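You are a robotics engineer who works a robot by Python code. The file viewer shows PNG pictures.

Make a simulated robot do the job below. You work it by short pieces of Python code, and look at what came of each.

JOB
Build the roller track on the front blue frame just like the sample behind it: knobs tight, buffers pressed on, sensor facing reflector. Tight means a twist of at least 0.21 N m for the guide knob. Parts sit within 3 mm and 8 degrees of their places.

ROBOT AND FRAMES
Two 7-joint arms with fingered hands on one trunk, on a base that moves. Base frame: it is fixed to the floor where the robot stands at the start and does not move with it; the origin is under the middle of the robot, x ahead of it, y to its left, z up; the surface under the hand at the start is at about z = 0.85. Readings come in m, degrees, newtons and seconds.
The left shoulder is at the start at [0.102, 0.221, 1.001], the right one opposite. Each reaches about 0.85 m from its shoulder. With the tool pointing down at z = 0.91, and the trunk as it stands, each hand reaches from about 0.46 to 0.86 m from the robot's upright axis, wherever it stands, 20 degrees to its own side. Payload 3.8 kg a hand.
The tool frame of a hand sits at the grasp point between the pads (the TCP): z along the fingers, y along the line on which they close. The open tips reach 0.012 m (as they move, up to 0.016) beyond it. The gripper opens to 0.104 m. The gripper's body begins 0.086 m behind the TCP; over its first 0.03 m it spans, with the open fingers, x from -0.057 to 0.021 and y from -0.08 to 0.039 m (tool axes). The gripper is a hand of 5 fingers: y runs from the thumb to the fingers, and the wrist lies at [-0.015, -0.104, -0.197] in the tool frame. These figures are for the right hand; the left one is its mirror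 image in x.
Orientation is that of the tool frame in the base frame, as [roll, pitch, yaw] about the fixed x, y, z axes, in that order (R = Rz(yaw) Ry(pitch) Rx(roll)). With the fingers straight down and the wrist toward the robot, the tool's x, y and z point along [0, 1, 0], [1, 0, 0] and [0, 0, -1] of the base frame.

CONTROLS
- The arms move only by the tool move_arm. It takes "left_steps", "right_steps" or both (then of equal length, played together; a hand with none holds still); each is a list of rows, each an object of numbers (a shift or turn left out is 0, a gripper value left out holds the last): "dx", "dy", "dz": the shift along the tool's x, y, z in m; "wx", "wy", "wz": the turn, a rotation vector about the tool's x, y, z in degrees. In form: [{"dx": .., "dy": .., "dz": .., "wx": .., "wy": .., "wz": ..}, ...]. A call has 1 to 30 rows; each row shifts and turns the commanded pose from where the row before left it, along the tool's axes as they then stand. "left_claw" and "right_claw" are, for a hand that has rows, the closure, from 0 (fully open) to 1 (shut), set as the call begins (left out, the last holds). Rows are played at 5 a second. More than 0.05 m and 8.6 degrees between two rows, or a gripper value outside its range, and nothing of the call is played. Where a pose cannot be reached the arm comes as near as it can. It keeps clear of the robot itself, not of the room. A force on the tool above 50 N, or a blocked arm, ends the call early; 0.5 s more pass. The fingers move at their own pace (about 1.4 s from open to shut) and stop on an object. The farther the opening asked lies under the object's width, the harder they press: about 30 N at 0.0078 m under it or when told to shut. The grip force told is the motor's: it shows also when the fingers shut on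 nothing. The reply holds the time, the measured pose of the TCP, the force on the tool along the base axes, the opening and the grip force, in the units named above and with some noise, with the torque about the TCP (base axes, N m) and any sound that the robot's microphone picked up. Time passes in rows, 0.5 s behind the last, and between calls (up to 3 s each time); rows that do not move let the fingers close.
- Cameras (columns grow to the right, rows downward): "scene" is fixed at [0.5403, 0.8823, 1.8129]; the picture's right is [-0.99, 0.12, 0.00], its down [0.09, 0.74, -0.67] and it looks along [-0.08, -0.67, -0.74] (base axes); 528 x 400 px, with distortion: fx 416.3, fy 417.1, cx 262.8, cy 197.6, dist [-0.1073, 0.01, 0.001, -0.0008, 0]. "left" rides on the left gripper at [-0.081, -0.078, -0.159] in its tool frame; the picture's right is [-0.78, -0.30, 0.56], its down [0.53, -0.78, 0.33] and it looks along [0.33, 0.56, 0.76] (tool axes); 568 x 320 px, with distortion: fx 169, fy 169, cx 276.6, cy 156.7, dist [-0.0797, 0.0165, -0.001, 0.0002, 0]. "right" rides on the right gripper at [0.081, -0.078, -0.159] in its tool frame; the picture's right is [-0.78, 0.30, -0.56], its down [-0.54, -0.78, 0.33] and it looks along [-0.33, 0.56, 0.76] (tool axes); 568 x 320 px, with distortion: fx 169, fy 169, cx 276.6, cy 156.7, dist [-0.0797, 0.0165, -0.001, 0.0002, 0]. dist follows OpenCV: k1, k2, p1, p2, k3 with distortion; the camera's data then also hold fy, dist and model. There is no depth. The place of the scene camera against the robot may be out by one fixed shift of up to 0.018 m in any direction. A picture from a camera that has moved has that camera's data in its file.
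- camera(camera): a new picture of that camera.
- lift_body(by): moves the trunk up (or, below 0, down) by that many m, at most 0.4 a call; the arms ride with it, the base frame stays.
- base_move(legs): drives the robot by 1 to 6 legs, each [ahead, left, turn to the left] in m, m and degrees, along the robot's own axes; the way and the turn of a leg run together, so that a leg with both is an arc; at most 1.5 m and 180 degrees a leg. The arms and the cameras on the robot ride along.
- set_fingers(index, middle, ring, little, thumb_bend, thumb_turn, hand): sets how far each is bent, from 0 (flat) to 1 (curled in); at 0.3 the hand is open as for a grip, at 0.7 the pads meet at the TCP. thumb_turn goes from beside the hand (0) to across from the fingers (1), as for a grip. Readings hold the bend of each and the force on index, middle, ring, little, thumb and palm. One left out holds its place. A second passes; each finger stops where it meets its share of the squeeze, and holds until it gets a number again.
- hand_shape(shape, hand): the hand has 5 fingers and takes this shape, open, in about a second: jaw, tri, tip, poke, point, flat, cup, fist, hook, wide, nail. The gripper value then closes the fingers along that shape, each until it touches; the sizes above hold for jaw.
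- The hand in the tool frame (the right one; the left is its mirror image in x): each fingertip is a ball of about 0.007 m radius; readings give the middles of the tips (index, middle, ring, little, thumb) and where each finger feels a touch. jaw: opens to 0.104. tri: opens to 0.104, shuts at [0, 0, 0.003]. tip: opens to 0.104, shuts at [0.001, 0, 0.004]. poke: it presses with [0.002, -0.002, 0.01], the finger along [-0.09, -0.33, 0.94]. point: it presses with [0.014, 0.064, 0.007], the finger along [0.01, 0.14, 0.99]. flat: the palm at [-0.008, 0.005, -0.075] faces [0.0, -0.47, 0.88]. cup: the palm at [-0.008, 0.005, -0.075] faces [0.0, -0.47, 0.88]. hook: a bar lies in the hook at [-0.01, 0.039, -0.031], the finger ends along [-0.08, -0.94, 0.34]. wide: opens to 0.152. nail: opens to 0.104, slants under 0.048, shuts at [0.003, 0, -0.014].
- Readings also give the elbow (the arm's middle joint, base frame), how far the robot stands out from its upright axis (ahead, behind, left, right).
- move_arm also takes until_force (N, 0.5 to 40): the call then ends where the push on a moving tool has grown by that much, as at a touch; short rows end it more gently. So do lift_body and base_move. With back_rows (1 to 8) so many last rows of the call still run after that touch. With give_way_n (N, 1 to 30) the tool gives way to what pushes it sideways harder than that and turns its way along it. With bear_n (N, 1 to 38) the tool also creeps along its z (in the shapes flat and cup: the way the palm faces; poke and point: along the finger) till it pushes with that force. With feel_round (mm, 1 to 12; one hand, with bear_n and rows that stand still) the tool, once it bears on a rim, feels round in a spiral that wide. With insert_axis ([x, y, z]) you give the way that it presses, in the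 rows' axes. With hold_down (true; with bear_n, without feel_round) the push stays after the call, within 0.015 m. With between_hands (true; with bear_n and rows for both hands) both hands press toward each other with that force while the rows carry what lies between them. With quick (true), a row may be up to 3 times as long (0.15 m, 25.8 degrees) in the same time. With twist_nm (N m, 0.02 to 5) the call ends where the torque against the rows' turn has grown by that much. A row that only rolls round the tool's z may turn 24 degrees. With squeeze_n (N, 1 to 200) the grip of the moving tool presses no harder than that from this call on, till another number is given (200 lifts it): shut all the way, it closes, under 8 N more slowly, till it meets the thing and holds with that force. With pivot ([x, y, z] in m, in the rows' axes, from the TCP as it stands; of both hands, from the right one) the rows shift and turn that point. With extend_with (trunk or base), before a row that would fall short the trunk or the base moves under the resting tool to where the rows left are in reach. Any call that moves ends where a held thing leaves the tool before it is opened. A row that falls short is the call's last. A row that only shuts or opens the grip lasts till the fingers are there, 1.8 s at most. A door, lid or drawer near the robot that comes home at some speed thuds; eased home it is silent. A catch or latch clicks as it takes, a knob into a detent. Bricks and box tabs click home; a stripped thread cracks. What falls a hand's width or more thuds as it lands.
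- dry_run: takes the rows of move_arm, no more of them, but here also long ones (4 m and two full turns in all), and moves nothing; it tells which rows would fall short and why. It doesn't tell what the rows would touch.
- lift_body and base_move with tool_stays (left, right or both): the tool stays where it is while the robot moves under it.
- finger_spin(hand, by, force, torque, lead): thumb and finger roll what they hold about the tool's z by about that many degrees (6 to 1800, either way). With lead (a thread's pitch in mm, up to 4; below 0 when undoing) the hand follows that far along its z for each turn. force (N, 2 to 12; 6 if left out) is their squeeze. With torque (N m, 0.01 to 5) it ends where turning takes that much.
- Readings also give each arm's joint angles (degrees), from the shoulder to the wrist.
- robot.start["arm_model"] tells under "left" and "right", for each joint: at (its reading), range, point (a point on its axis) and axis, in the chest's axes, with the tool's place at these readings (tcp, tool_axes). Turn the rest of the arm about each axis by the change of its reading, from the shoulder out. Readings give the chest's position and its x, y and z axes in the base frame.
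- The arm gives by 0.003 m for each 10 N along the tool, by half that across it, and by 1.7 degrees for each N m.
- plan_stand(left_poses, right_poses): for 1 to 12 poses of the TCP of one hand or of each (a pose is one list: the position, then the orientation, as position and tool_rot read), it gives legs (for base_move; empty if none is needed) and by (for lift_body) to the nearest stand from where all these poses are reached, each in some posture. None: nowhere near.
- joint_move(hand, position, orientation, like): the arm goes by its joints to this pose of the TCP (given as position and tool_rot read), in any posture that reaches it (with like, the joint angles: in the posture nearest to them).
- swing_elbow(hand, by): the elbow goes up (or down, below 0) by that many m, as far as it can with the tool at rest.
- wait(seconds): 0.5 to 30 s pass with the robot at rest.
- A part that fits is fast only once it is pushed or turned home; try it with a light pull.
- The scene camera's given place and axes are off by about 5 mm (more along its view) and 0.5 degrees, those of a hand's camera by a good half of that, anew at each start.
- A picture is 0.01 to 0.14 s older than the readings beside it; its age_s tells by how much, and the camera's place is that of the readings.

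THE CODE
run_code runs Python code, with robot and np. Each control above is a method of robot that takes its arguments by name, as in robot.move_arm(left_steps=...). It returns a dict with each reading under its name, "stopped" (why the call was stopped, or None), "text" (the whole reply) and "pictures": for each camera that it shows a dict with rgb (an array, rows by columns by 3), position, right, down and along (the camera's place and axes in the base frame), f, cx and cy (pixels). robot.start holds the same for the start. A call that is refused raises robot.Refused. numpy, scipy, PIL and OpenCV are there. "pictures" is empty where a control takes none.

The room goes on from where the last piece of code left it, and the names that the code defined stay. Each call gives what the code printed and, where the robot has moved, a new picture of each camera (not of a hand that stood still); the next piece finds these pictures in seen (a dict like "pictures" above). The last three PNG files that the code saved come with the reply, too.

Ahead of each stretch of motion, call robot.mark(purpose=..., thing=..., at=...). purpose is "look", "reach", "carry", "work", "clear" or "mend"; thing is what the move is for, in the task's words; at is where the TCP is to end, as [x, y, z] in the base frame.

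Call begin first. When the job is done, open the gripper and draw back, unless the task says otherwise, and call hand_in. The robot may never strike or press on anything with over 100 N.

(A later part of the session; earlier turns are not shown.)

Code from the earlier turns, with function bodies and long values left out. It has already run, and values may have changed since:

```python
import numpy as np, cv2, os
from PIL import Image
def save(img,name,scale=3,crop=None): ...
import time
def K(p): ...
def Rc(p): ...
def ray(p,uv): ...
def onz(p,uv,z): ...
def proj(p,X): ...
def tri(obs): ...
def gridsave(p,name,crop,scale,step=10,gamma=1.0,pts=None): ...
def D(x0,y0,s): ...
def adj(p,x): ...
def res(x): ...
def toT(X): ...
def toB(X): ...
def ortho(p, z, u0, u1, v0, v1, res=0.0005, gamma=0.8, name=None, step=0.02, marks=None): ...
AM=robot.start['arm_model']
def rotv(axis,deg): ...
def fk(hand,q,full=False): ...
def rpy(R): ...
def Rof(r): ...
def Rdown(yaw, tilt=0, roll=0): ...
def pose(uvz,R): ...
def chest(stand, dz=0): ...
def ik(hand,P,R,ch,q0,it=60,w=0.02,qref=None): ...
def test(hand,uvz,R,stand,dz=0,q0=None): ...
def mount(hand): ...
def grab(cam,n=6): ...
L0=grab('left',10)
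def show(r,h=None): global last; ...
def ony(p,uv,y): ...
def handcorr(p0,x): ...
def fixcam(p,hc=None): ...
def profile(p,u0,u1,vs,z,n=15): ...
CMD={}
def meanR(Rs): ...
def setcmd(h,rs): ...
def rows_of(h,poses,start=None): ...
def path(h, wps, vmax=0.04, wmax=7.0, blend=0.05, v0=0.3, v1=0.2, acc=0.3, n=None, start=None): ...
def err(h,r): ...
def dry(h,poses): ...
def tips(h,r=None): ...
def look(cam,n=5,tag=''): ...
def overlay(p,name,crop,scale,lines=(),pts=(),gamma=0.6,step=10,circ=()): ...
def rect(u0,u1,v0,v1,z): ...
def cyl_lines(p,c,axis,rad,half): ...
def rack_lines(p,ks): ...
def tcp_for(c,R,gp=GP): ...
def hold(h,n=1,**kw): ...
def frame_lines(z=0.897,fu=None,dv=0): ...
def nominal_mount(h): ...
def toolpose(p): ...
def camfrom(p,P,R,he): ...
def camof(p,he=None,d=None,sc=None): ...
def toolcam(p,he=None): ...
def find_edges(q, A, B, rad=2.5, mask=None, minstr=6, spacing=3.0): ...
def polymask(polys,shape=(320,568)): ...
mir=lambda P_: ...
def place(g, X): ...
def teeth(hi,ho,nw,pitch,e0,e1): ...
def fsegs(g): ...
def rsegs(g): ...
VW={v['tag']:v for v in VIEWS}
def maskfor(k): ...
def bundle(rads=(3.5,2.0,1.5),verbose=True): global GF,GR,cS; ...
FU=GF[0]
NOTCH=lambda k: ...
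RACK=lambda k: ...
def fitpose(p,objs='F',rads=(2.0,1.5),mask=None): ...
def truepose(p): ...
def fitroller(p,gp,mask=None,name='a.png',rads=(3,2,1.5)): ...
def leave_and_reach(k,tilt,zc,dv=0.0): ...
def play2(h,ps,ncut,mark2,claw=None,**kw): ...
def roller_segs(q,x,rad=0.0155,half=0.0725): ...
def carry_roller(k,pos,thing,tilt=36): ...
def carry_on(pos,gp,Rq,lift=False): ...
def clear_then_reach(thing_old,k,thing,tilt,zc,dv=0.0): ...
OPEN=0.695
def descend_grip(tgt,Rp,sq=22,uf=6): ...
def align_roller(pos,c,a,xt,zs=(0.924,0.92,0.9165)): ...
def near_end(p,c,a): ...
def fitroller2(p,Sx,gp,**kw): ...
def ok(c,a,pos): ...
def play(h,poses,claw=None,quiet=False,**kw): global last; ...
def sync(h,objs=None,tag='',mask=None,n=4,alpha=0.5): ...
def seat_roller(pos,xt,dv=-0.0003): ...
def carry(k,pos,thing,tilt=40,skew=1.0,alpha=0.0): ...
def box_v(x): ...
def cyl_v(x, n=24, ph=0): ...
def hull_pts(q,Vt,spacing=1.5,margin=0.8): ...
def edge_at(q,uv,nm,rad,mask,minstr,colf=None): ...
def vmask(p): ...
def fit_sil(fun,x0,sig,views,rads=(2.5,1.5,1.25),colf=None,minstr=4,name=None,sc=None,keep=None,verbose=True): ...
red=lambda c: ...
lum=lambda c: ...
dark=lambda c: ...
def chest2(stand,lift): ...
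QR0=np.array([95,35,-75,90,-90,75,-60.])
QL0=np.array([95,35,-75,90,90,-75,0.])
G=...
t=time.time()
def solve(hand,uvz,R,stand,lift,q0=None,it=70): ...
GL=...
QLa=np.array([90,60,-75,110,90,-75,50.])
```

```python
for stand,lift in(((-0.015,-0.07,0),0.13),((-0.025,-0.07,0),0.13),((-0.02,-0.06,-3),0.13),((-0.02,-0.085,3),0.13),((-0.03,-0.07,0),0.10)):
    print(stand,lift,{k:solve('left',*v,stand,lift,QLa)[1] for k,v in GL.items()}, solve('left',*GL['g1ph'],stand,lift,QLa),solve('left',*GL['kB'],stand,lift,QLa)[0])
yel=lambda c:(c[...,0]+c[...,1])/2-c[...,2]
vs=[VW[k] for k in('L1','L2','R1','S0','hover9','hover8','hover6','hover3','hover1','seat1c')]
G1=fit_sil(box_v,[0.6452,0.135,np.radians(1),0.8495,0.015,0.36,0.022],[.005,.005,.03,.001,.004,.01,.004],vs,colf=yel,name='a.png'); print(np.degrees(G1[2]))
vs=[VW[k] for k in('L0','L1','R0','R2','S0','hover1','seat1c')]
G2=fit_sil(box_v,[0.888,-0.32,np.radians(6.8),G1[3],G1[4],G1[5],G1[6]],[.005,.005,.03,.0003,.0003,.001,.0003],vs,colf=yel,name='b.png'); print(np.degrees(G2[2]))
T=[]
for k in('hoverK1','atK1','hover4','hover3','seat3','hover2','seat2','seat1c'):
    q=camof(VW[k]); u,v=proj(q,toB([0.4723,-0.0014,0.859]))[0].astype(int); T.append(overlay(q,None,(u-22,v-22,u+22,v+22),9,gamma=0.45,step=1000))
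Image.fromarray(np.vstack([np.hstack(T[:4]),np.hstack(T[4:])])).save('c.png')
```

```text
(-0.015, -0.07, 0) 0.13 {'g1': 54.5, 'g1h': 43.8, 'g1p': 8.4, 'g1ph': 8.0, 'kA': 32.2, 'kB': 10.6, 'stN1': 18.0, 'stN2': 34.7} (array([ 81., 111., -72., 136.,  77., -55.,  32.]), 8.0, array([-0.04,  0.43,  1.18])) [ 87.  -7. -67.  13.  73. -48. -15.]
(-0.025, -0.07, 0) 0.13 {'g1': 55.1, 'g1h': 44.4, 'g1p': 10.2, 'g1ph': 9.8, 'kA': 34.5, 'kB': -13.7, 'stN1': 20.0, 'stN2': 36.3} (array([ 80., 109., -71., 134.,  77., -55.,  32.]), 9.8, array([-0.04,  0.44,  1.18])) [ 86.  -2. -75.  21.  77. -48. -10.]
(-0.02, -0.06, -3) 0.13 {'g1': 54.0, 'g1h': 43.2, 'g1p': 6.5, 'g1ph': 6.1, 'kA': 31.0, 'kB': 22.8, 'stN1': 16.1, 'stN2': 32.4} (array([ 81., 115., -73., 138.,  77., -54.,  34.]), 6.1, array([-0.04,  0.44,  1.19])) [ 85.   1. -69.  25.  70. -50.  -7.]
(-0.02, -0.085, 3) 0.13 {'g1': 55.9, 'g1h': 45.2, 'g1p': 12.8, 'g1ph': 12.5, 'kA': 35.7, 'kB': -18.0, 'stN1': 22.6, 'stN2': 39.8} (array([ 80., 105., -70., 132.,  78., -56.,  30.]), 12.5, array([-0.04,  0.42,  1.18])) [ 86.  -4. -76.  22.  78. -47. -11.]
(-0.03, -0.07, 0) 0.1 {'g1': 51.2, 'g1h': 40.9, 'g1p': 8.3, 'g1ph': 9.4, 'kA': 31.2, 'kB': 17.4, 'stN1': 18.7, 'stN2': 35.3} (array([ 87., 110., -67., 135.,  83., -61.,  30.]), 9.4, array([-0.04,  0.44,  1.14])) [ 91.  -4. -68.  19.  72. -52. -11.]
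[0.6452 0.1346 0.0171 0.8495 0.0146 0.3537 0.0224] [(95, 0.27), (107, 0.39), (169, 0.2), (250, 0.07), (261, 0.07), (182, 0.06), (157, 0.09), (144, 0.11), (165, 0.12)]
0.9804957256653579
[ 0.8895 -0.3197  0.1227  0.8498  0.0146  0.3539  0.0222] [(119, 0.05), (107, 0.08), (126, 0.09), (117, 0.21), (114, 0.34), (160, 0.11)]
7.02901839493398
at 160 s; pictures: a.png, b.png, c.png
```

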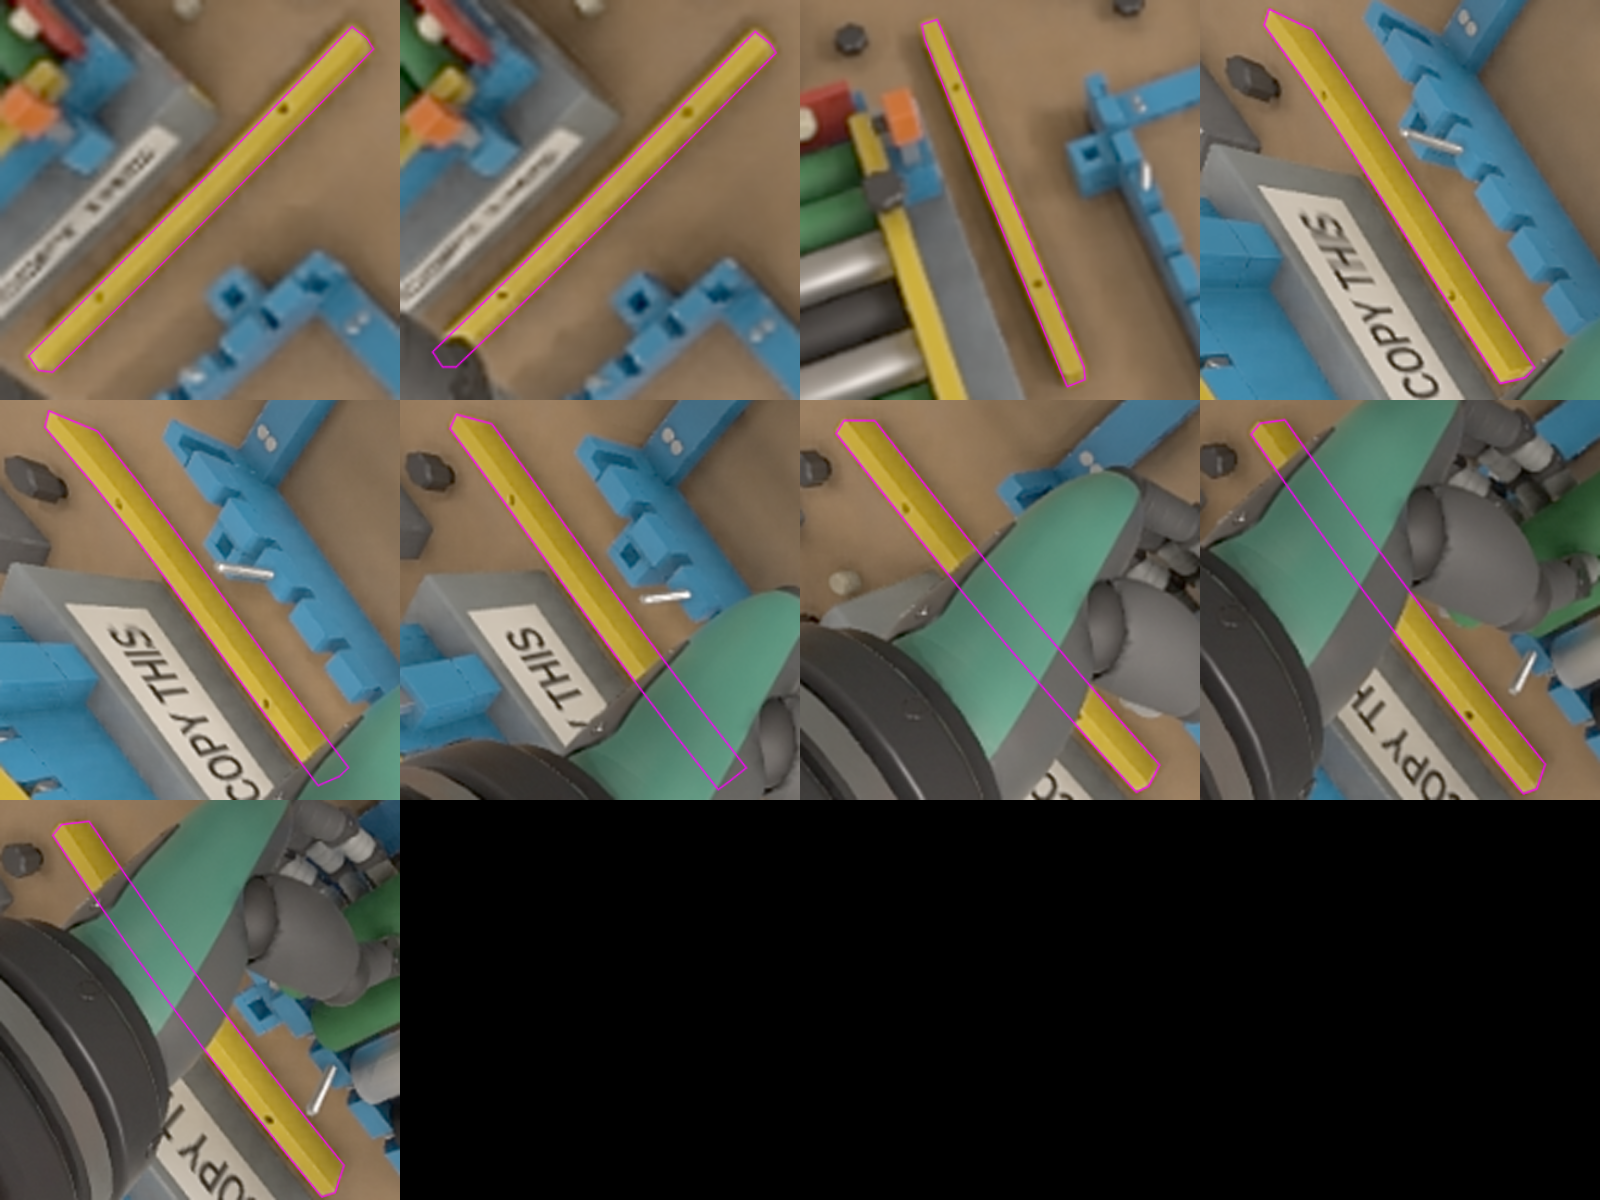

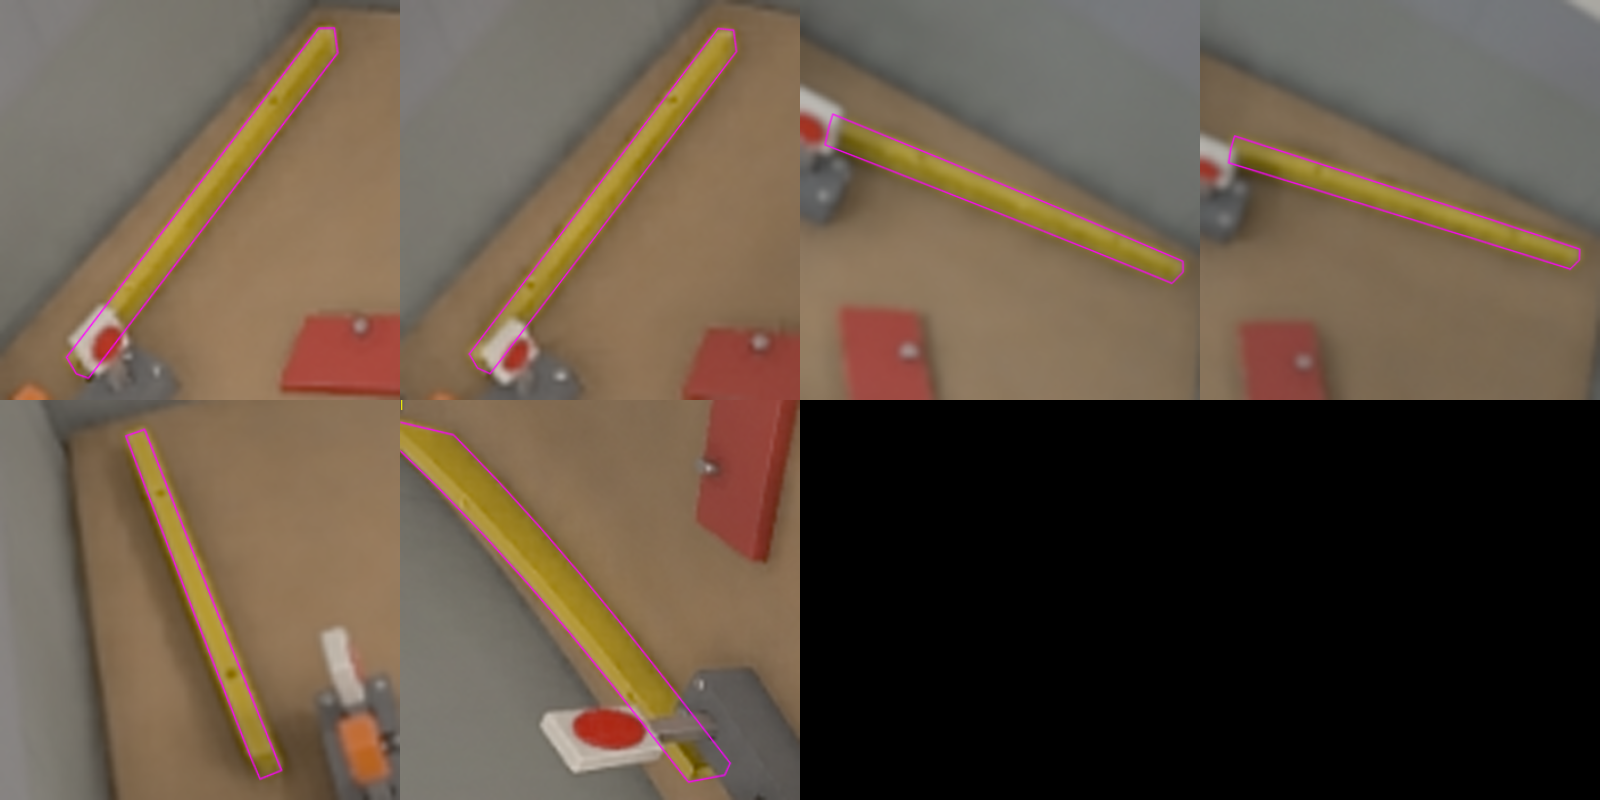

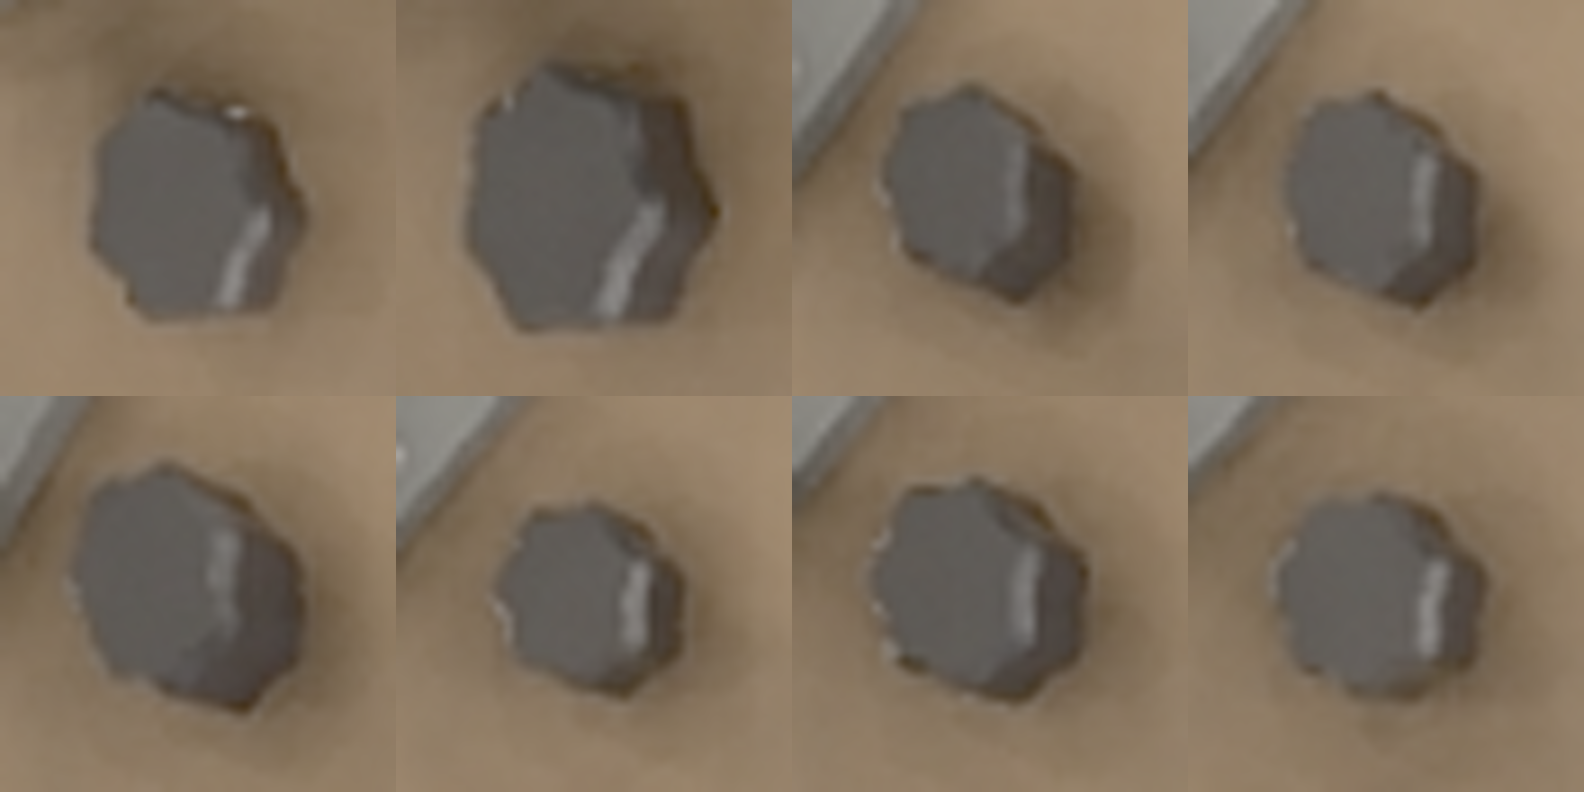

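```python
tc=toolcam(L0)
def onx(q,uv,x): d=ray(q,uv)[0]; return q['position']+d*(x-q['position'][0])/d[0]
b6_=D(220,100,6)
print('opening 0.031 joints',[onx(tc,b6_(*u),-0.014) for u in((249,259),(333,341))],'outline',[onx(tc,b6_(*u),-0.006) for u in((240,223),(275,270),(345,330))])
b5_=D(220,90,5); print('opening 0.023 joints',[onx(tc,b5_(*u),-0.014) for u in((221,287),(289,357))])
T=[]
for k in('hover9','hover7','hover5','L1'):
    q=camof(VW[k]); L=[rect(0.69,0.96,0.07,0.5,0.9295),[[0.69,0.07,0.85],[0.69,0.07,0.9295]],[[0.69,0.07,0.85],[0.69,0.5,0.85]],[[0.69,0.5,0.85],[0.69,0.5,0.9295]]]
    u,v=proj(q,toB([0.69,0.16,0.9]))[0].astype(int); u=max(u,60); v=max(v,60)
    T.append(overlay(q,None,(u-60,v-60,u+60,v+60),6,lines=[[[0.69,0.3,0.9295],[0.69,0.07,0.9295],[0.78,0.07,0.9295]],[[0.69,0.07,0.9295],[0.69,0.07,0.85],[0.69,0.3,0.85]]],gamma=0.6,step=20))
Image.fromarray(np.vstack([np.hstack(T[:2]),np.hstack(T[2:])])).save('a.png')
q=camof(VW['S0']); overlay(q,'b.png',(165,240,250,345),9,lines=[[[0.69,0.4,0.9295],[0.69,0.07,0.9295],[0.78,0.07,0.9295]],rect(0.697,0.729,0.136,0.168,0.97)])
```

```text
opening 0.031 joints [array([-0.014 ,  0.0405, -0.0321]), array([-0.014 ,  0.0308, -0.0101])] outline [array([-0.006 ,  0.0659, -0.0155]), array([-0.006 ,  0.0568, -0.0073]), array([-0.006 ,  0.0508,  0.0162])]
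opening 0.023 joints [array([-0.014 ,  0.0357, -0.0293]), array([-0.014 ,  0.0248, -0.0086])]
at 160 s; pictures: a.png, b.png
```

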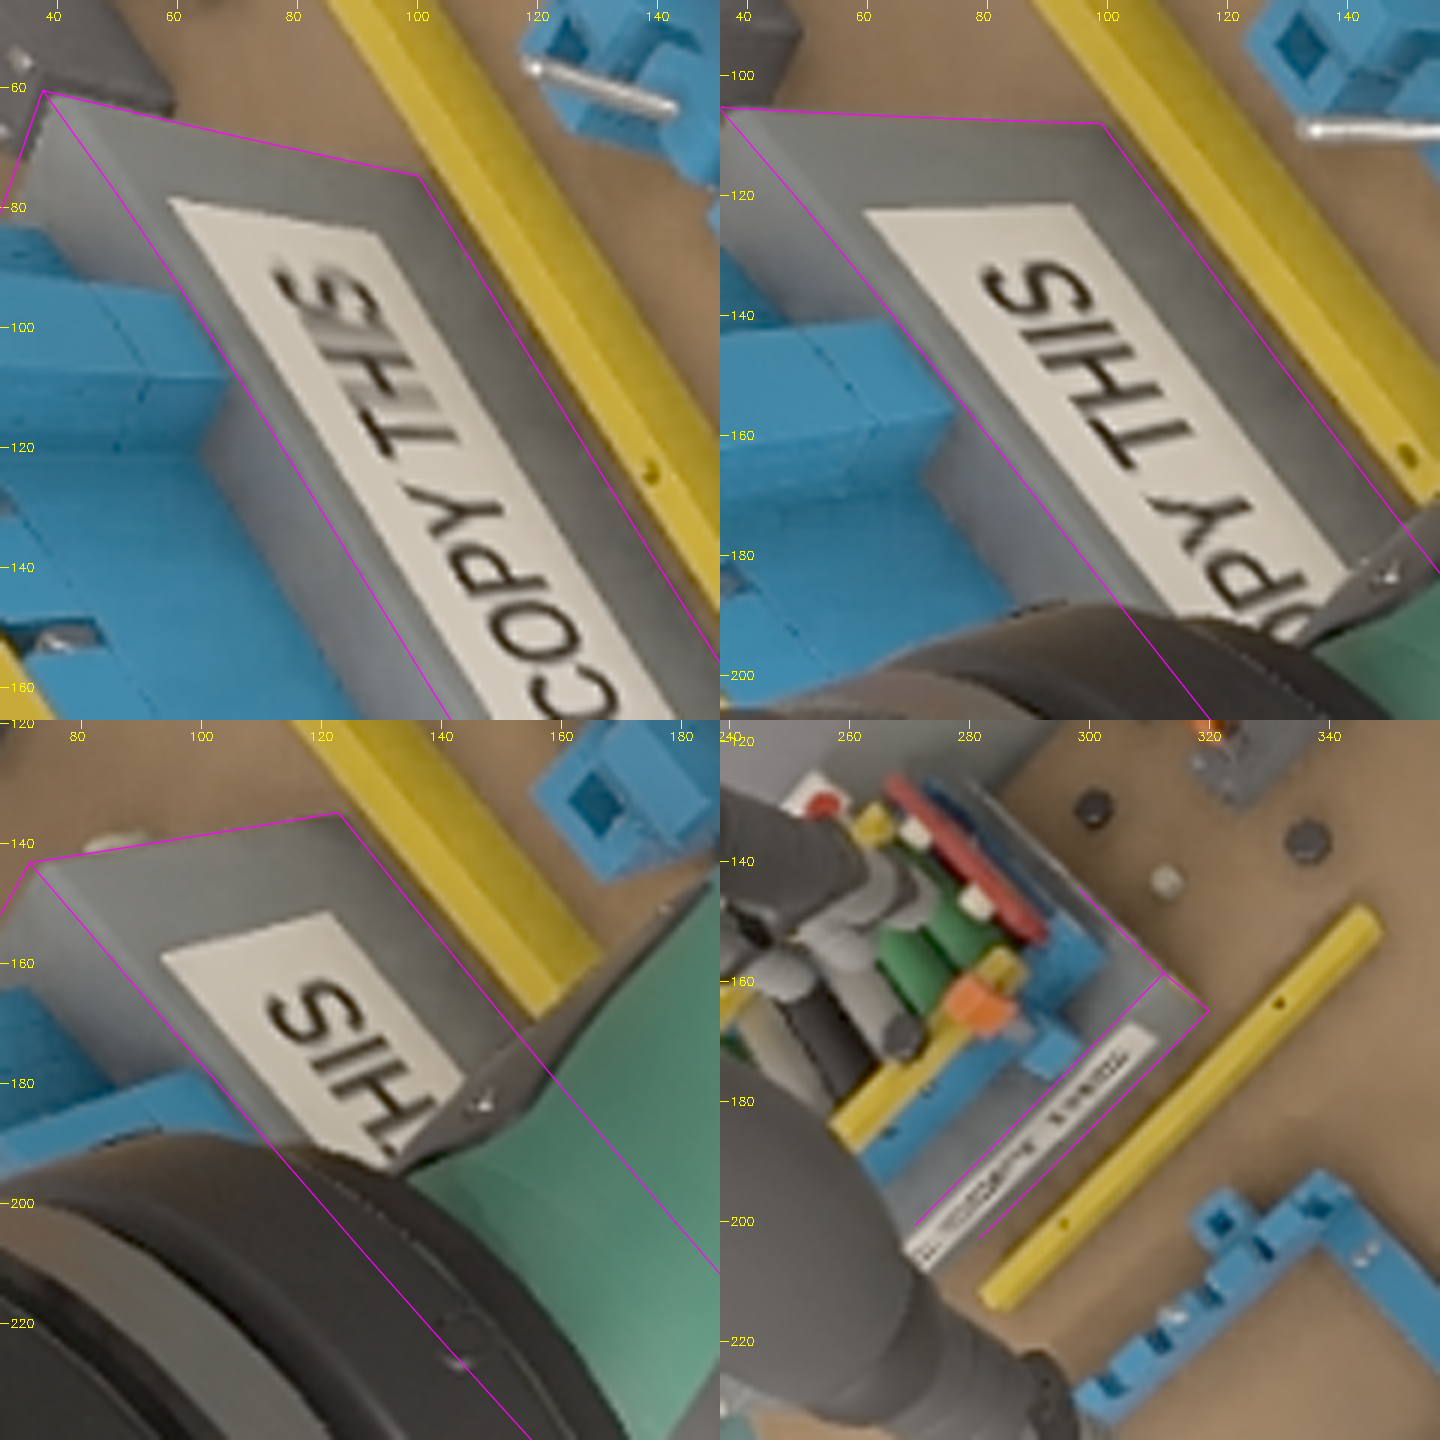

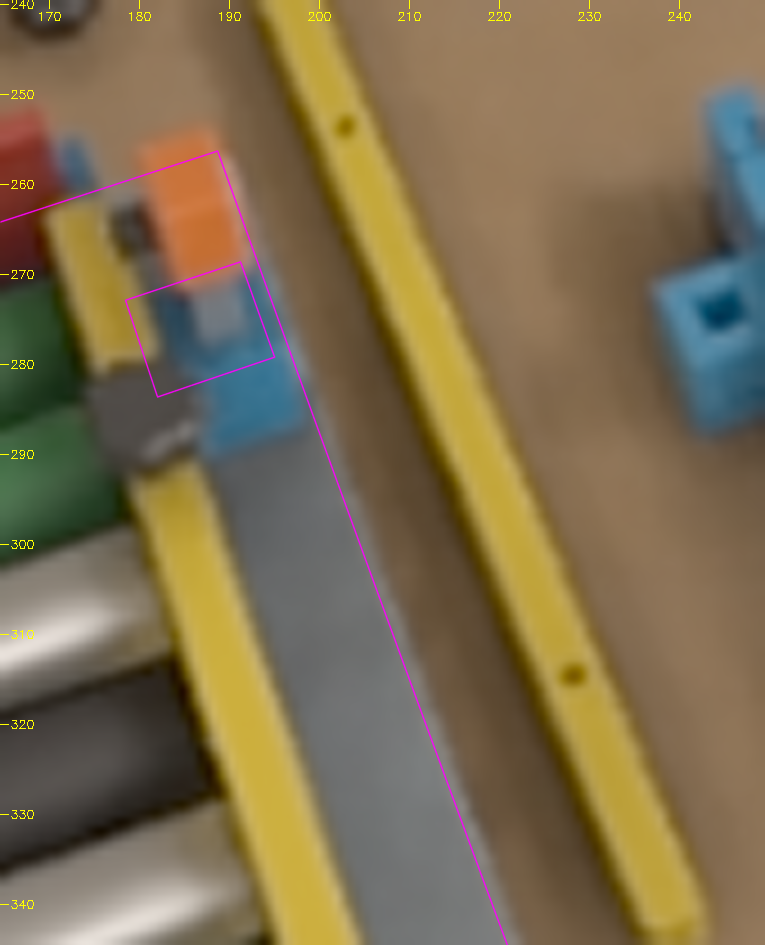

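```python
P,R=CMD['left']; P=toT(P); back=-toT(R[:,2])
a_=[CMD['left']]*2+path('left',[(P+back*0.035,R)],vmax=0.02,v0=0.35,v1=1,acc=0.4)
Rg=Rdown(1,-9); GPG=np.array([0,-0.001,0.0036])
tg=tcp_for([G1[0]-0.002,G1[1]-0.002,0.8495+0.0145],Rg,GPG); print(tg)
b_=path('left',[([0.48,0.115,1.0],Rdown(-65,22)),([0.615,tg[1],0.99],Rg),([tg[0]-0.006,tg[1],0.93],Rg),(tg+[-0.001,0,0.026],Rg)],vmax=0.04,wmax=8,blend=[0.04,0.04,0.02],v0=0.3,v1=0.15,acc=0.25,start=a_[-1])
t=dry('left',b_); print(len(b_),t); assert t.startswith('every')
robot.mark(purpose='clear',thing='green roller',at=list(a_[-1][0]))
r=play('left',a_,claw=OPEN,quiet=True)
robot.mark(purpose='reach',thing='guide',at=list(toB(tg)))
r=play('left',b_,claw=0.785,until_force=8) if False else play('left',b_,claw=0.785)
p=sync('left',None,'hoverGd1',alpha=0.5); Sx=look('scene',5,'S_rollers')
print(tips('left'),r['left_fingertips'])
Vt=box_v(G1); q=camof(p)
overlay(q,'a.png',(200,40,440,300),4,lines=[Vt[[1,3,7,5,1]]],gamma=0.6)
overlay(camof(Sx),'b.png',(160,200,400,400),5,gamma=0.7)
```

```text
[0.6437 0.1326 0.8677]
19 every row is in reach
left fingertips at the last pose, as now bent (base frame): [[0.605, 0.296, 0.888], [0.6, 0.313, 0.889], [0.594, 0.329, 0.893], [0.585, 0.342, 0.904], [0.564, 0.291, 0.884]]
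t 166.8 stopped: None
left uvz [0.6403 0.1305 0.8954] F [-8.3 -0.1  7.9] T [ 0.1  -0.64  0.12] w 0.0212 gf 0.1 ff [0.0, 10.7, 0.0, 0.1, 0.0, 0.1] q [75.0, 72.7, -78.7, 119.9, 34.5, -67.3, 75.2] elb [0.33  0.418 1.114]
 rows 19 err mm [-2.3 -2.2  1.7] deg [ 0.1 -0.1  0.1]
left_touch: [-, [0.0108, 0.0508, -0.0271], -, -, -]
 true-cmd mm [-2.5 -2.4  1.6] deg [ 0.11 -0.16  0.08]
[[0.6604 0.1253 0.8931]
 [0.6586 0.1424 0.8933]
 [0.6596 0.1596 0.8974]
 [0.6592 0.1742 0.9095]
 [0.6228 0.1316 0.8888]] [[-0.0065, 0.0184, 0.0043], [0.0106, 0.017, 0.0039], [0.0278, 0.0189, 0.0001], [0.0424, 0.0207, -0.0118], [0.0005, -0.0193, 0.0027]]
at 167 s; pictures: scene, left, a.png, b.png
```

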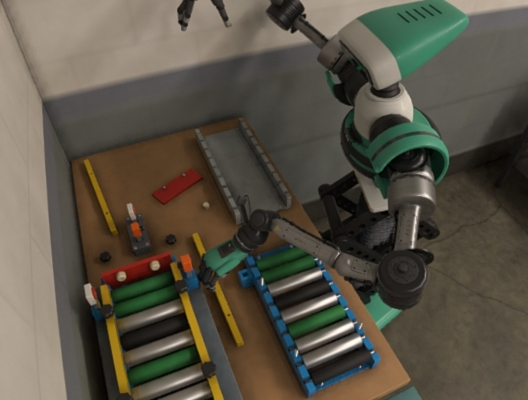

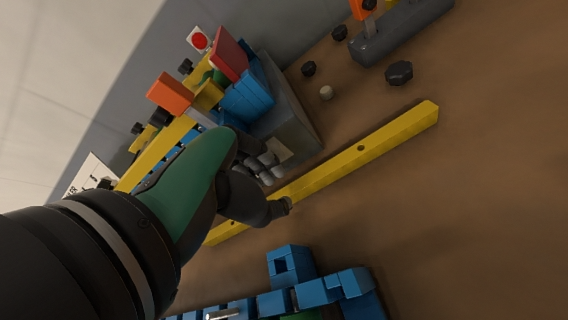

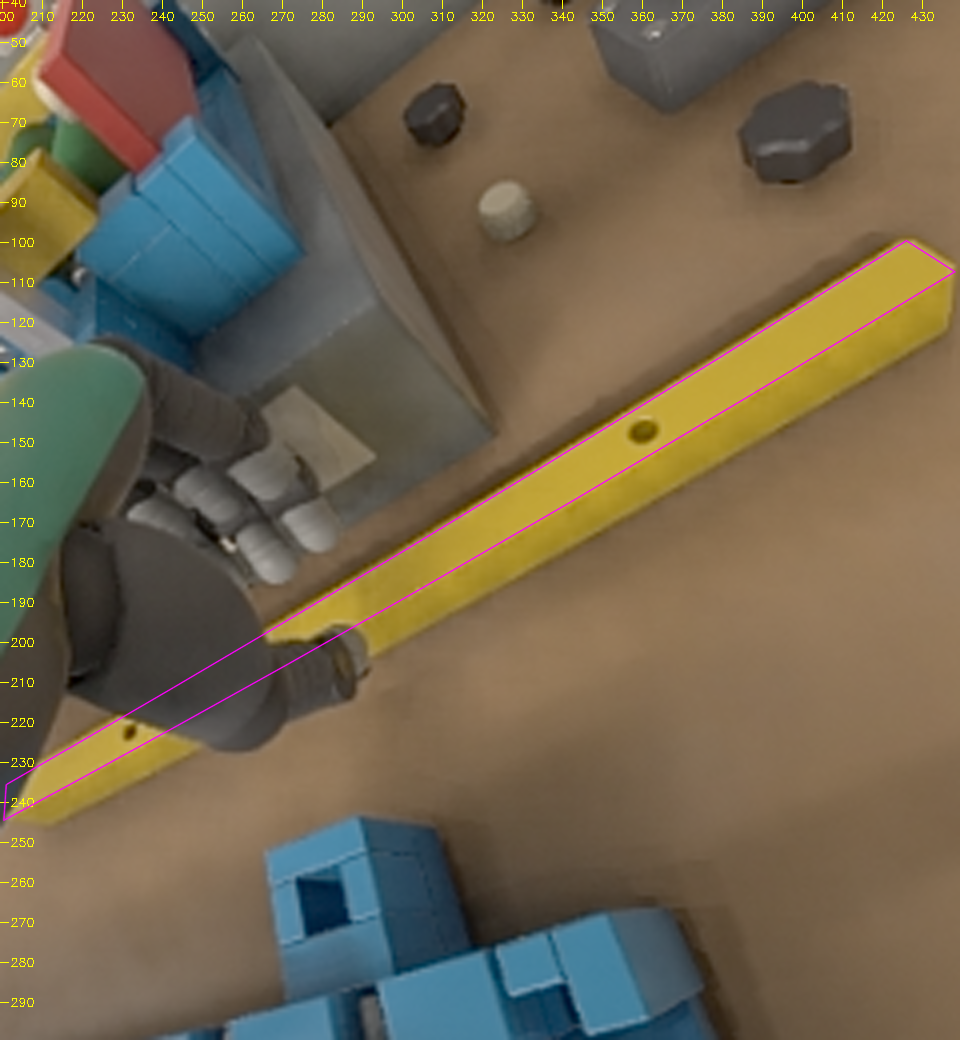

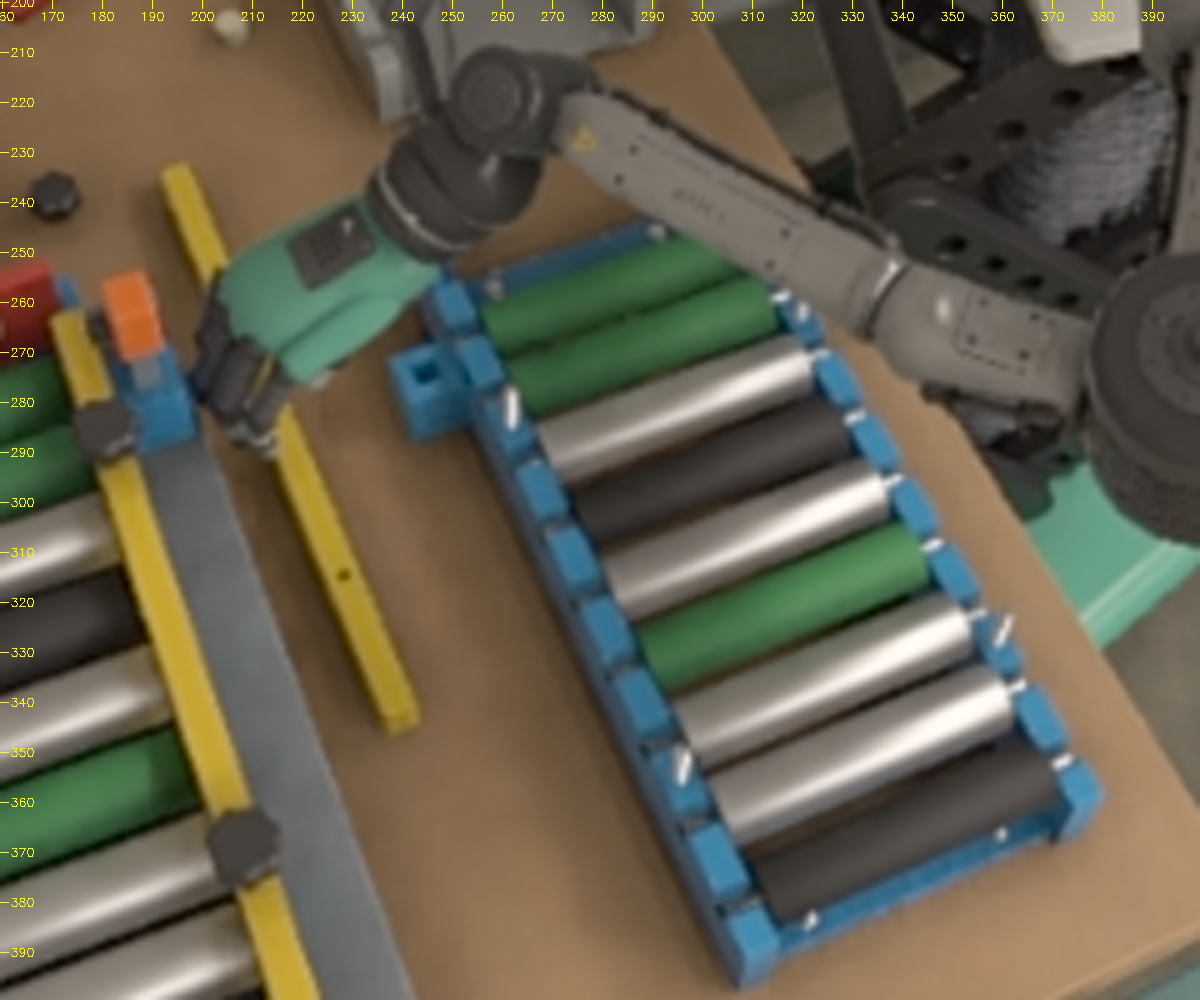

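```python
R17=Rdown(1,-17); zt=0.8495+0.0145+0.0035
CMD['left']=(toB([0.6420,0.1315,0.8942]),CMD['left'][1])
ps=[(toB([0.6405,0.1320,0.8945]),Rdown(1,-13)),(toB([0.6410,0.1325,0.892]),R17)]+[(toB([0.6420,0.1328,z]),R17) for z in (0.887,0.882,0.877,0.872,zt+0.0005)]
robot.mark(purpose='reach',thing='guide',at=list(toB([0.632,0.1328,zt])))
r=play('left',ps[:2]); print(tips('left'))
r=play('left',ps[2:],until_force=5); print(tips('left'))
```

```text
t 167.7 stopped: None
left uvz [0.6405 0.1342 0.8874] F [ 0.6 -0.4  0.1] T [ 0.02 -0.01  0.02] w 0.0229 gf 0.1 ff [0.1, 0.1, 0.0, 0.0, 0.1, 0.1] q [71.6, 74.7, -80.2, 123.2, 22.4, -64.9, 82.2] elb [0.322 0.425 1.108]
 rows 2 err mm [-0.5  1.7 -4.6] deg [ 0.08  1.1  -0.1 ]
[[0.66   0.1263 0.8933]
 [0.6617 0.1444 0.894 ]
 [0.6586 0.1606 0.8974]
 [0.6566 0.1752 0.9093]
 [0.6233 0.1327 0.8838]]
t 169.4 stopped: stopped in row 5 (left hand): the force on the tool changed by as much as was asked; the commanded pose now lies on the row's line, as far along as the tool got
left uvz [0.6403 0.1336 0.868 ] F [ 0.7 -0.1 -0.2] T [-0.01  0.01  0.02] w 0.0227 gf 0.1 ff [0.0, 0.1, 0.1, 0.1, 0.6, 0.0] q [69.3, 73.7, -80.9, 121.7, 19.7, -63.4, 83.9] elb [0.323 0.424 1.104]
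 rows 5 err mm [-1.7  0.8  0. ] deg [-0.02  1.3  -0.3 ]
left_touch: [-, -, -, -, [-0.0038, -0.0221, 0.0119]]
[[0.661  0.1266 0.8693]
 [0.6598 0.1438 0.8692]
 [0.6597 0.1611 0.8724]
 [0.6576 0.1755 0.8853]
 [0.6243 0.133  0.8598]]
at 169 s; pictures: scene, left
```

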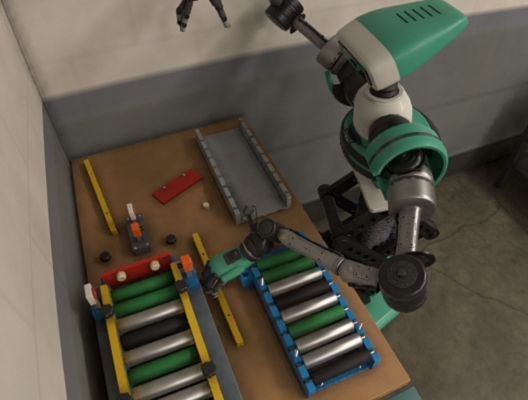

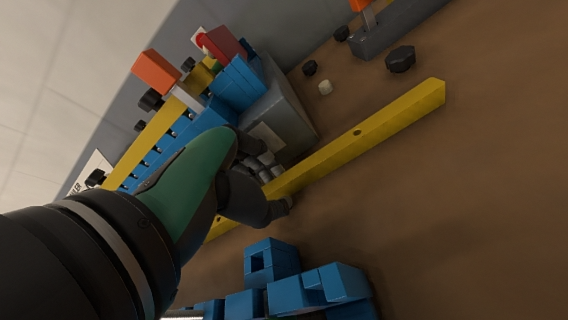

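```python
ps=[(toB([u,0.1328,z]),Rdown(1,t)) for t,u,z in ((-15,0.6405,0.869),(-12,0.6385,0.869),(-8,0.6355,0.869),(-4,0.633,0.8688),(-1,0.631,0.8686),(0,0.6305,0.8685))]
r=play('left',ps,until_force=8); print(tips('left'))
p=sync('left',None,'dragG1',alpha=0.0); Sx=look('scene',4)
Gd=fit_sil(box_v,[0.634,G1[1],G1[2],*G1[3:]],[.005,.003,.03,.0002,.0002,.0005,.0002],[p,Sx],rads=(5,3,1.5),colf=yel,name='a.png'); print(np.degrees(Gd[2]))
```

```text
t 171.0 stopped: None
left uvz [0.6294 0.1323 0.8673] F [ 0.6  0.8 -0.8] T [-0.03  0.02 -0.01] w 0.0228 gf 0.0 ff [0.1, 0.1, 0.0, 0.1, 0.0, 0.0] q [74.0, 70.6, -77.5, 114.9, 45.2, -68.3, 68.6] elb [0.338 0.414 1.107]
 rows 6 err mm [-1.1 -0.5 -1.2] deg [ 0.19  0.9  -0.2 ]
[[0.6497 0.1271 0.8644]
 [0.6479 0.1438 0.8644]
 [0.6487 0.1611 0.8674]
 [0.6505 0.1756 0.8803]
 [0.6112 0.133  0.8658]]
 true-cmd mm [ 0.  -0.  -1.2] deg [ 0.16  0.93 -0.14]
[0.6341 0.1348 0.0298 0.8497 0.0147 0.3537 0.0227] [(213, 0.14), (132, 0.15)]
1.709939378256828
at 171 s; pictures: scene, left, a.png
```

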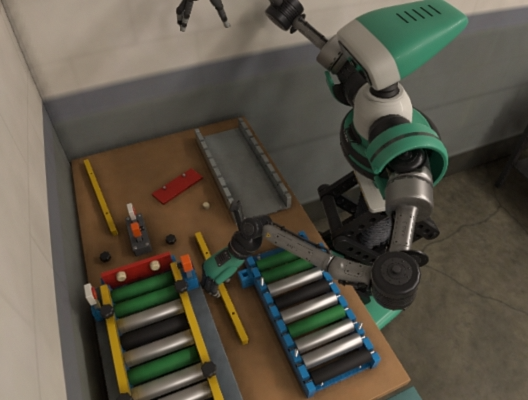

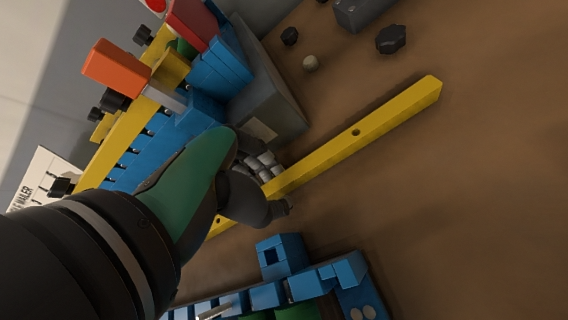

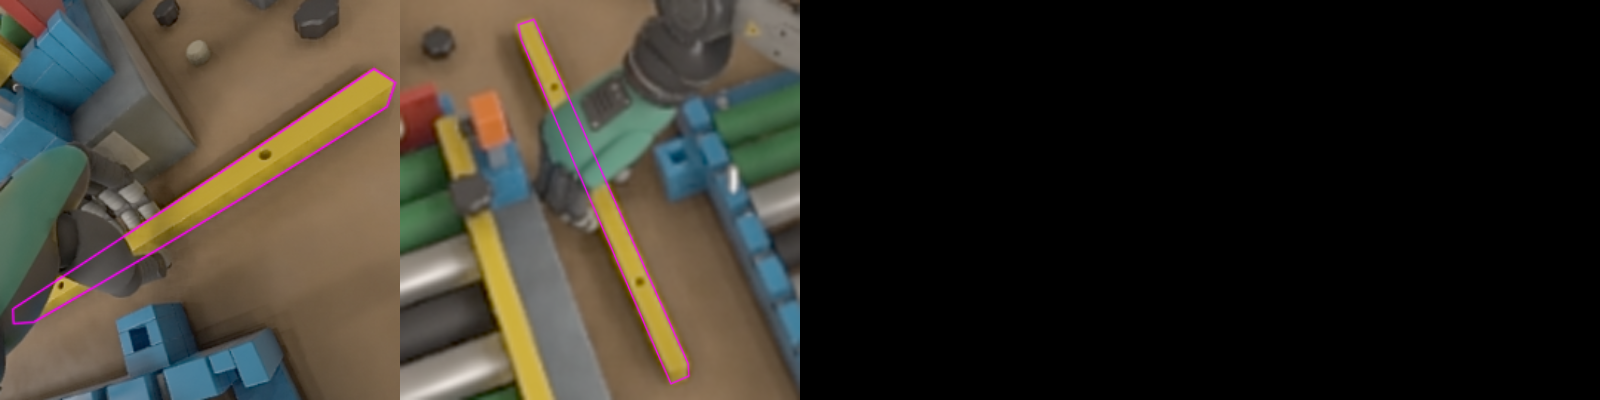

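```python
p0=(toB([0.6315,0.1332,0.870]),Rdown(1.3,-0.6))
r=play('left',[p0],claw=1.0,squeeze_n=25); r=hold('left',1) if r['left_grasp_force']<20 else r
print(r['left_fingertips'])
p=sync('left',None,'gripG1',alpha=0.0); Sx=look('scene',4)
Gd=fit_sil(box_v,Gd,[.005,.003,.03,.0002,.0002,.0005,.0002],[p,Sx],rads=(4,2,1.5),colf=yel,name='a.png'); print(np.degrees(Gd[2]))
Pt,Rt=truepose(p); print('in tool',Rt.T@(toB([Gd[0],Gd[1],0.8607])-Pt))
```

```text
t 171.7 stopped: None
left uvz [0.6314 0.1342 0.8702] F [0.6 0.  1.1] T [-0.02  0.01 -0.07] w 0.0101 gf 4.7 ff [0.7, 1.1, 0.9, 0.0, 2.4, 0.0] q [74.0, 70.8, -77.3, 115.1, 44.8, -68.3, 69.2] elb [0.333 0.411 1.11 ]
 rows 1 err mm [-0.1  1.   0.2] deg [-0.13  1.1   0.1 ]
left_touch: [[-0.0059, 0.0058, 0.0042], [0.0105, 0.0055, 0.0054], [0.0281, 0.0057, 0.001], -, [-0.0006, -0.0099, 0.0032]]
t 172.4 stopped: None
left uvz [0.6312 0.1342 0.8699] F [ 0.3 -0.7  0.4] T [-0.05  0.01 -0.02] w 0.0086 gf 25.1 ff [13.7, 6.4, 2.7, 0.0, 23.1, 0.0] q [73.9, 70.8, -77.3, 115.2, 44.8, -68.2, 69.2] elb [0.333 0.411 1.11 ]
 rows 1 err mm [-0.3  1.  -0.1] deg [-0.13  1.1   0.1 ]
left_mean force: [-0.15, -0.17, 0.26] |left_touch: [[-0.0071, 0.0083, 0.0031], [0.0097, 0.006, 0.0038], [0.026, 0.0042, 0.0005], -, [-0.0015, -0.0081, 0.0025]] |right_mean force: [-0.1, 0.19, 0.18]
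[[-0.0057, 0.0124, 0.0035], [0.0094, 0.0111, 0.0041], [0.0272, 0.0091, 0.0], [0.0427, 0.0075, -0.0122], [-0.0015, -0.013, 0.0025]]
 true-cmd mm [-0.2  1.3  0.4] deg [-0.13  1.08  0.07]
[0.6313 0.1347 0.1405 0.85   0.015  0.3538 0.0231] [(253, 0.09), (130, 0.27)]
8.051319290301398
in tool [0.0003 0.0001 0.0097]
at 172 s; pictures: scene, left, a.png
```

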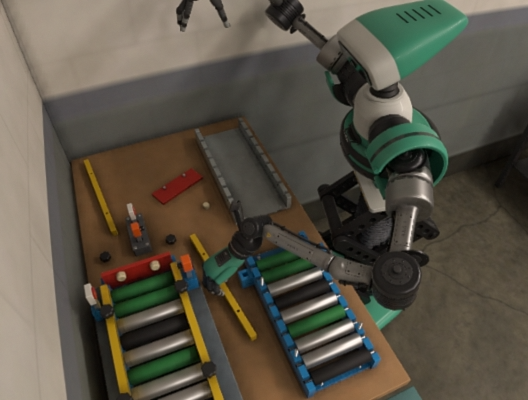

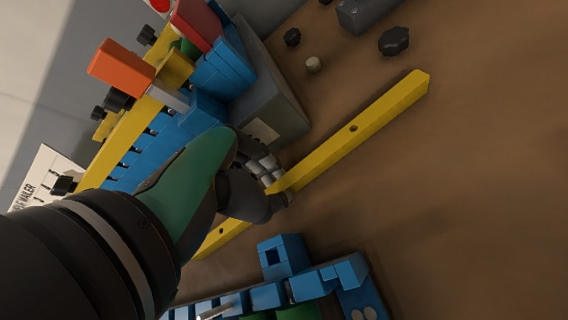

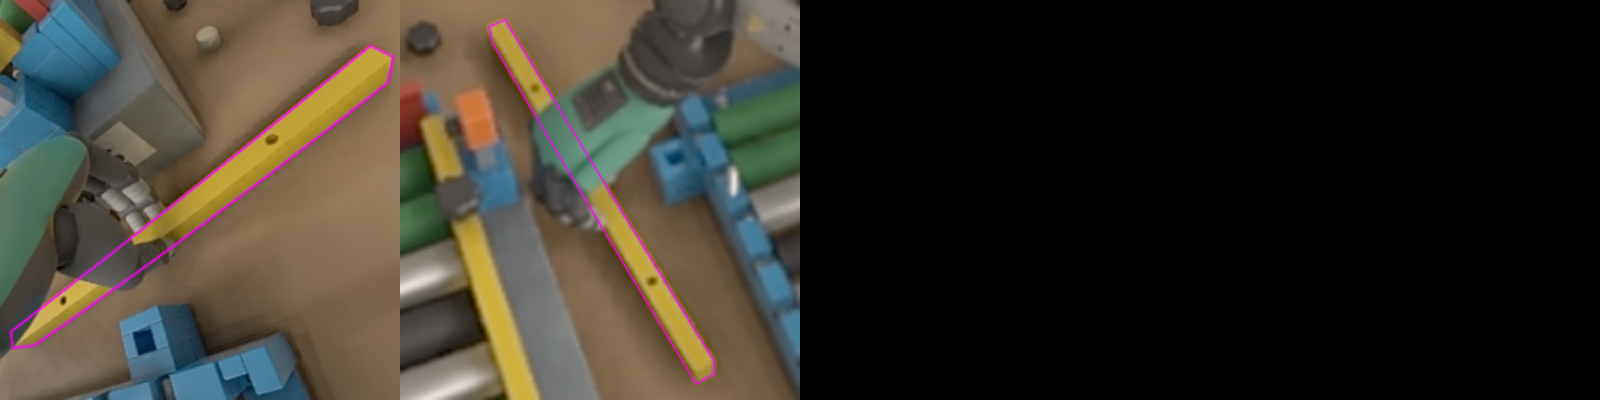

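```python
P=toT(CMD['left'][0]); R=CMD['left'][1]
ps=path('left',[(P+[-0.002,0,0.02],R),(P+[-0.012,0.0,0.085],R),([0.585,0.17,0.99],Rdown(-15))],vmax=0.025,blend=[0.008,0.03],v0=0.25,v1=0.25,acc=0.2)
print(len(ps),dry('left',ps).split('\n')[0])
robot.mark(purpose='carry',thing='guide',at=list(toB([FU-0.083,0.303,0.92])))
r=play('left',ps); assert not r['stopped']
def drive(stand):
    x,y,hd=last['robot x, y, heading']; t=toB([stand[0],stand[1],0])-[x,y,0]; turn=stand[2]+15.3-hd
    d=rotv([0,0,1],-(hd+turn/2))@t; k=1 if abs(turn)<1e-3 else np.radians(turn/2)/np.sin(np.radians(turn/2))
    r=robot.base_move(legs=[[float(d[0]*k),float(d[1]*k),float(turn)]]); show(r)
    x,y,hd=r['robot x, y, heading']; print('stand',toT([x,y,0])[:2],hd-15.3,r['stands out'])
    for h in('left','right'): setcmd(h,[r])
    return r
r=drive((-0.04,-0.07,0))
p=sync('left',None,'afterdrive',alpha=0.5); Sx=look('scene',4)
```

```text
10 every row is in reach
t 174.9 stopped: None
left uvz [0.5866 0.1714 0.9905] F [-0.6  0.3 -1.3] T [0.04 0.02 0.  ] w 0.0077 gf 25.2 ff [14.3, 7.0, 2.8, 0.1, 24.3, 0.0] q [81.4, 87.1, -66.1, 124.8, 70.8, -68.6, 41.2] elb [0.274 0.453 1.152]
 rows 10 err mm [1.6 1.4 0.5] deg [ 0.24  1.28 -0.  ]
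left_touch: [[-0.0064, 0.0078, 0.0042], [0.0118, 0.0064, 0.0039], [0.0256, 0.0041, 0.0005], -, [-0.0005, -0.0081, 0.0027]]
t 176.8 stopped: None
left uvz [0.433  0.2479 0.9902] F [-0.3 -0.7 -1.4] T [-0.01  0.03  0.01] w 0.0077 gf 25.3 ff [13.9, 7.7, 3.3, 0.0, 25.0, 0.0] q [81.4, 87.3, -66.1, 124.9, 70.9, -68.3, 41.2] elb [0.056 0.438 1.153]
right uvz [ 0.463  -0.278   1.3313] F [ 0.7 -0.2  0. ] T [0.02 0.01 0.  ] w 0.104 gf 0.0 ff [0.0, 0.1, 0.0, 0.1, 0.0, 0.0] q [127.7, 39.6, -63.6, 80.5, -99.7, 110.4, -142.2] elb [ 0.215 -0.458  1.286]
stand [-0.037  -0.0698] -0.10000000000000142 [0.577, 0.354, 0.579, 0.464]
 true-cmd mm [-0.3  0.1 -0. ] deg [-0.   -0.03  0.04]
at 177 s; pictures: scene, right, left
```

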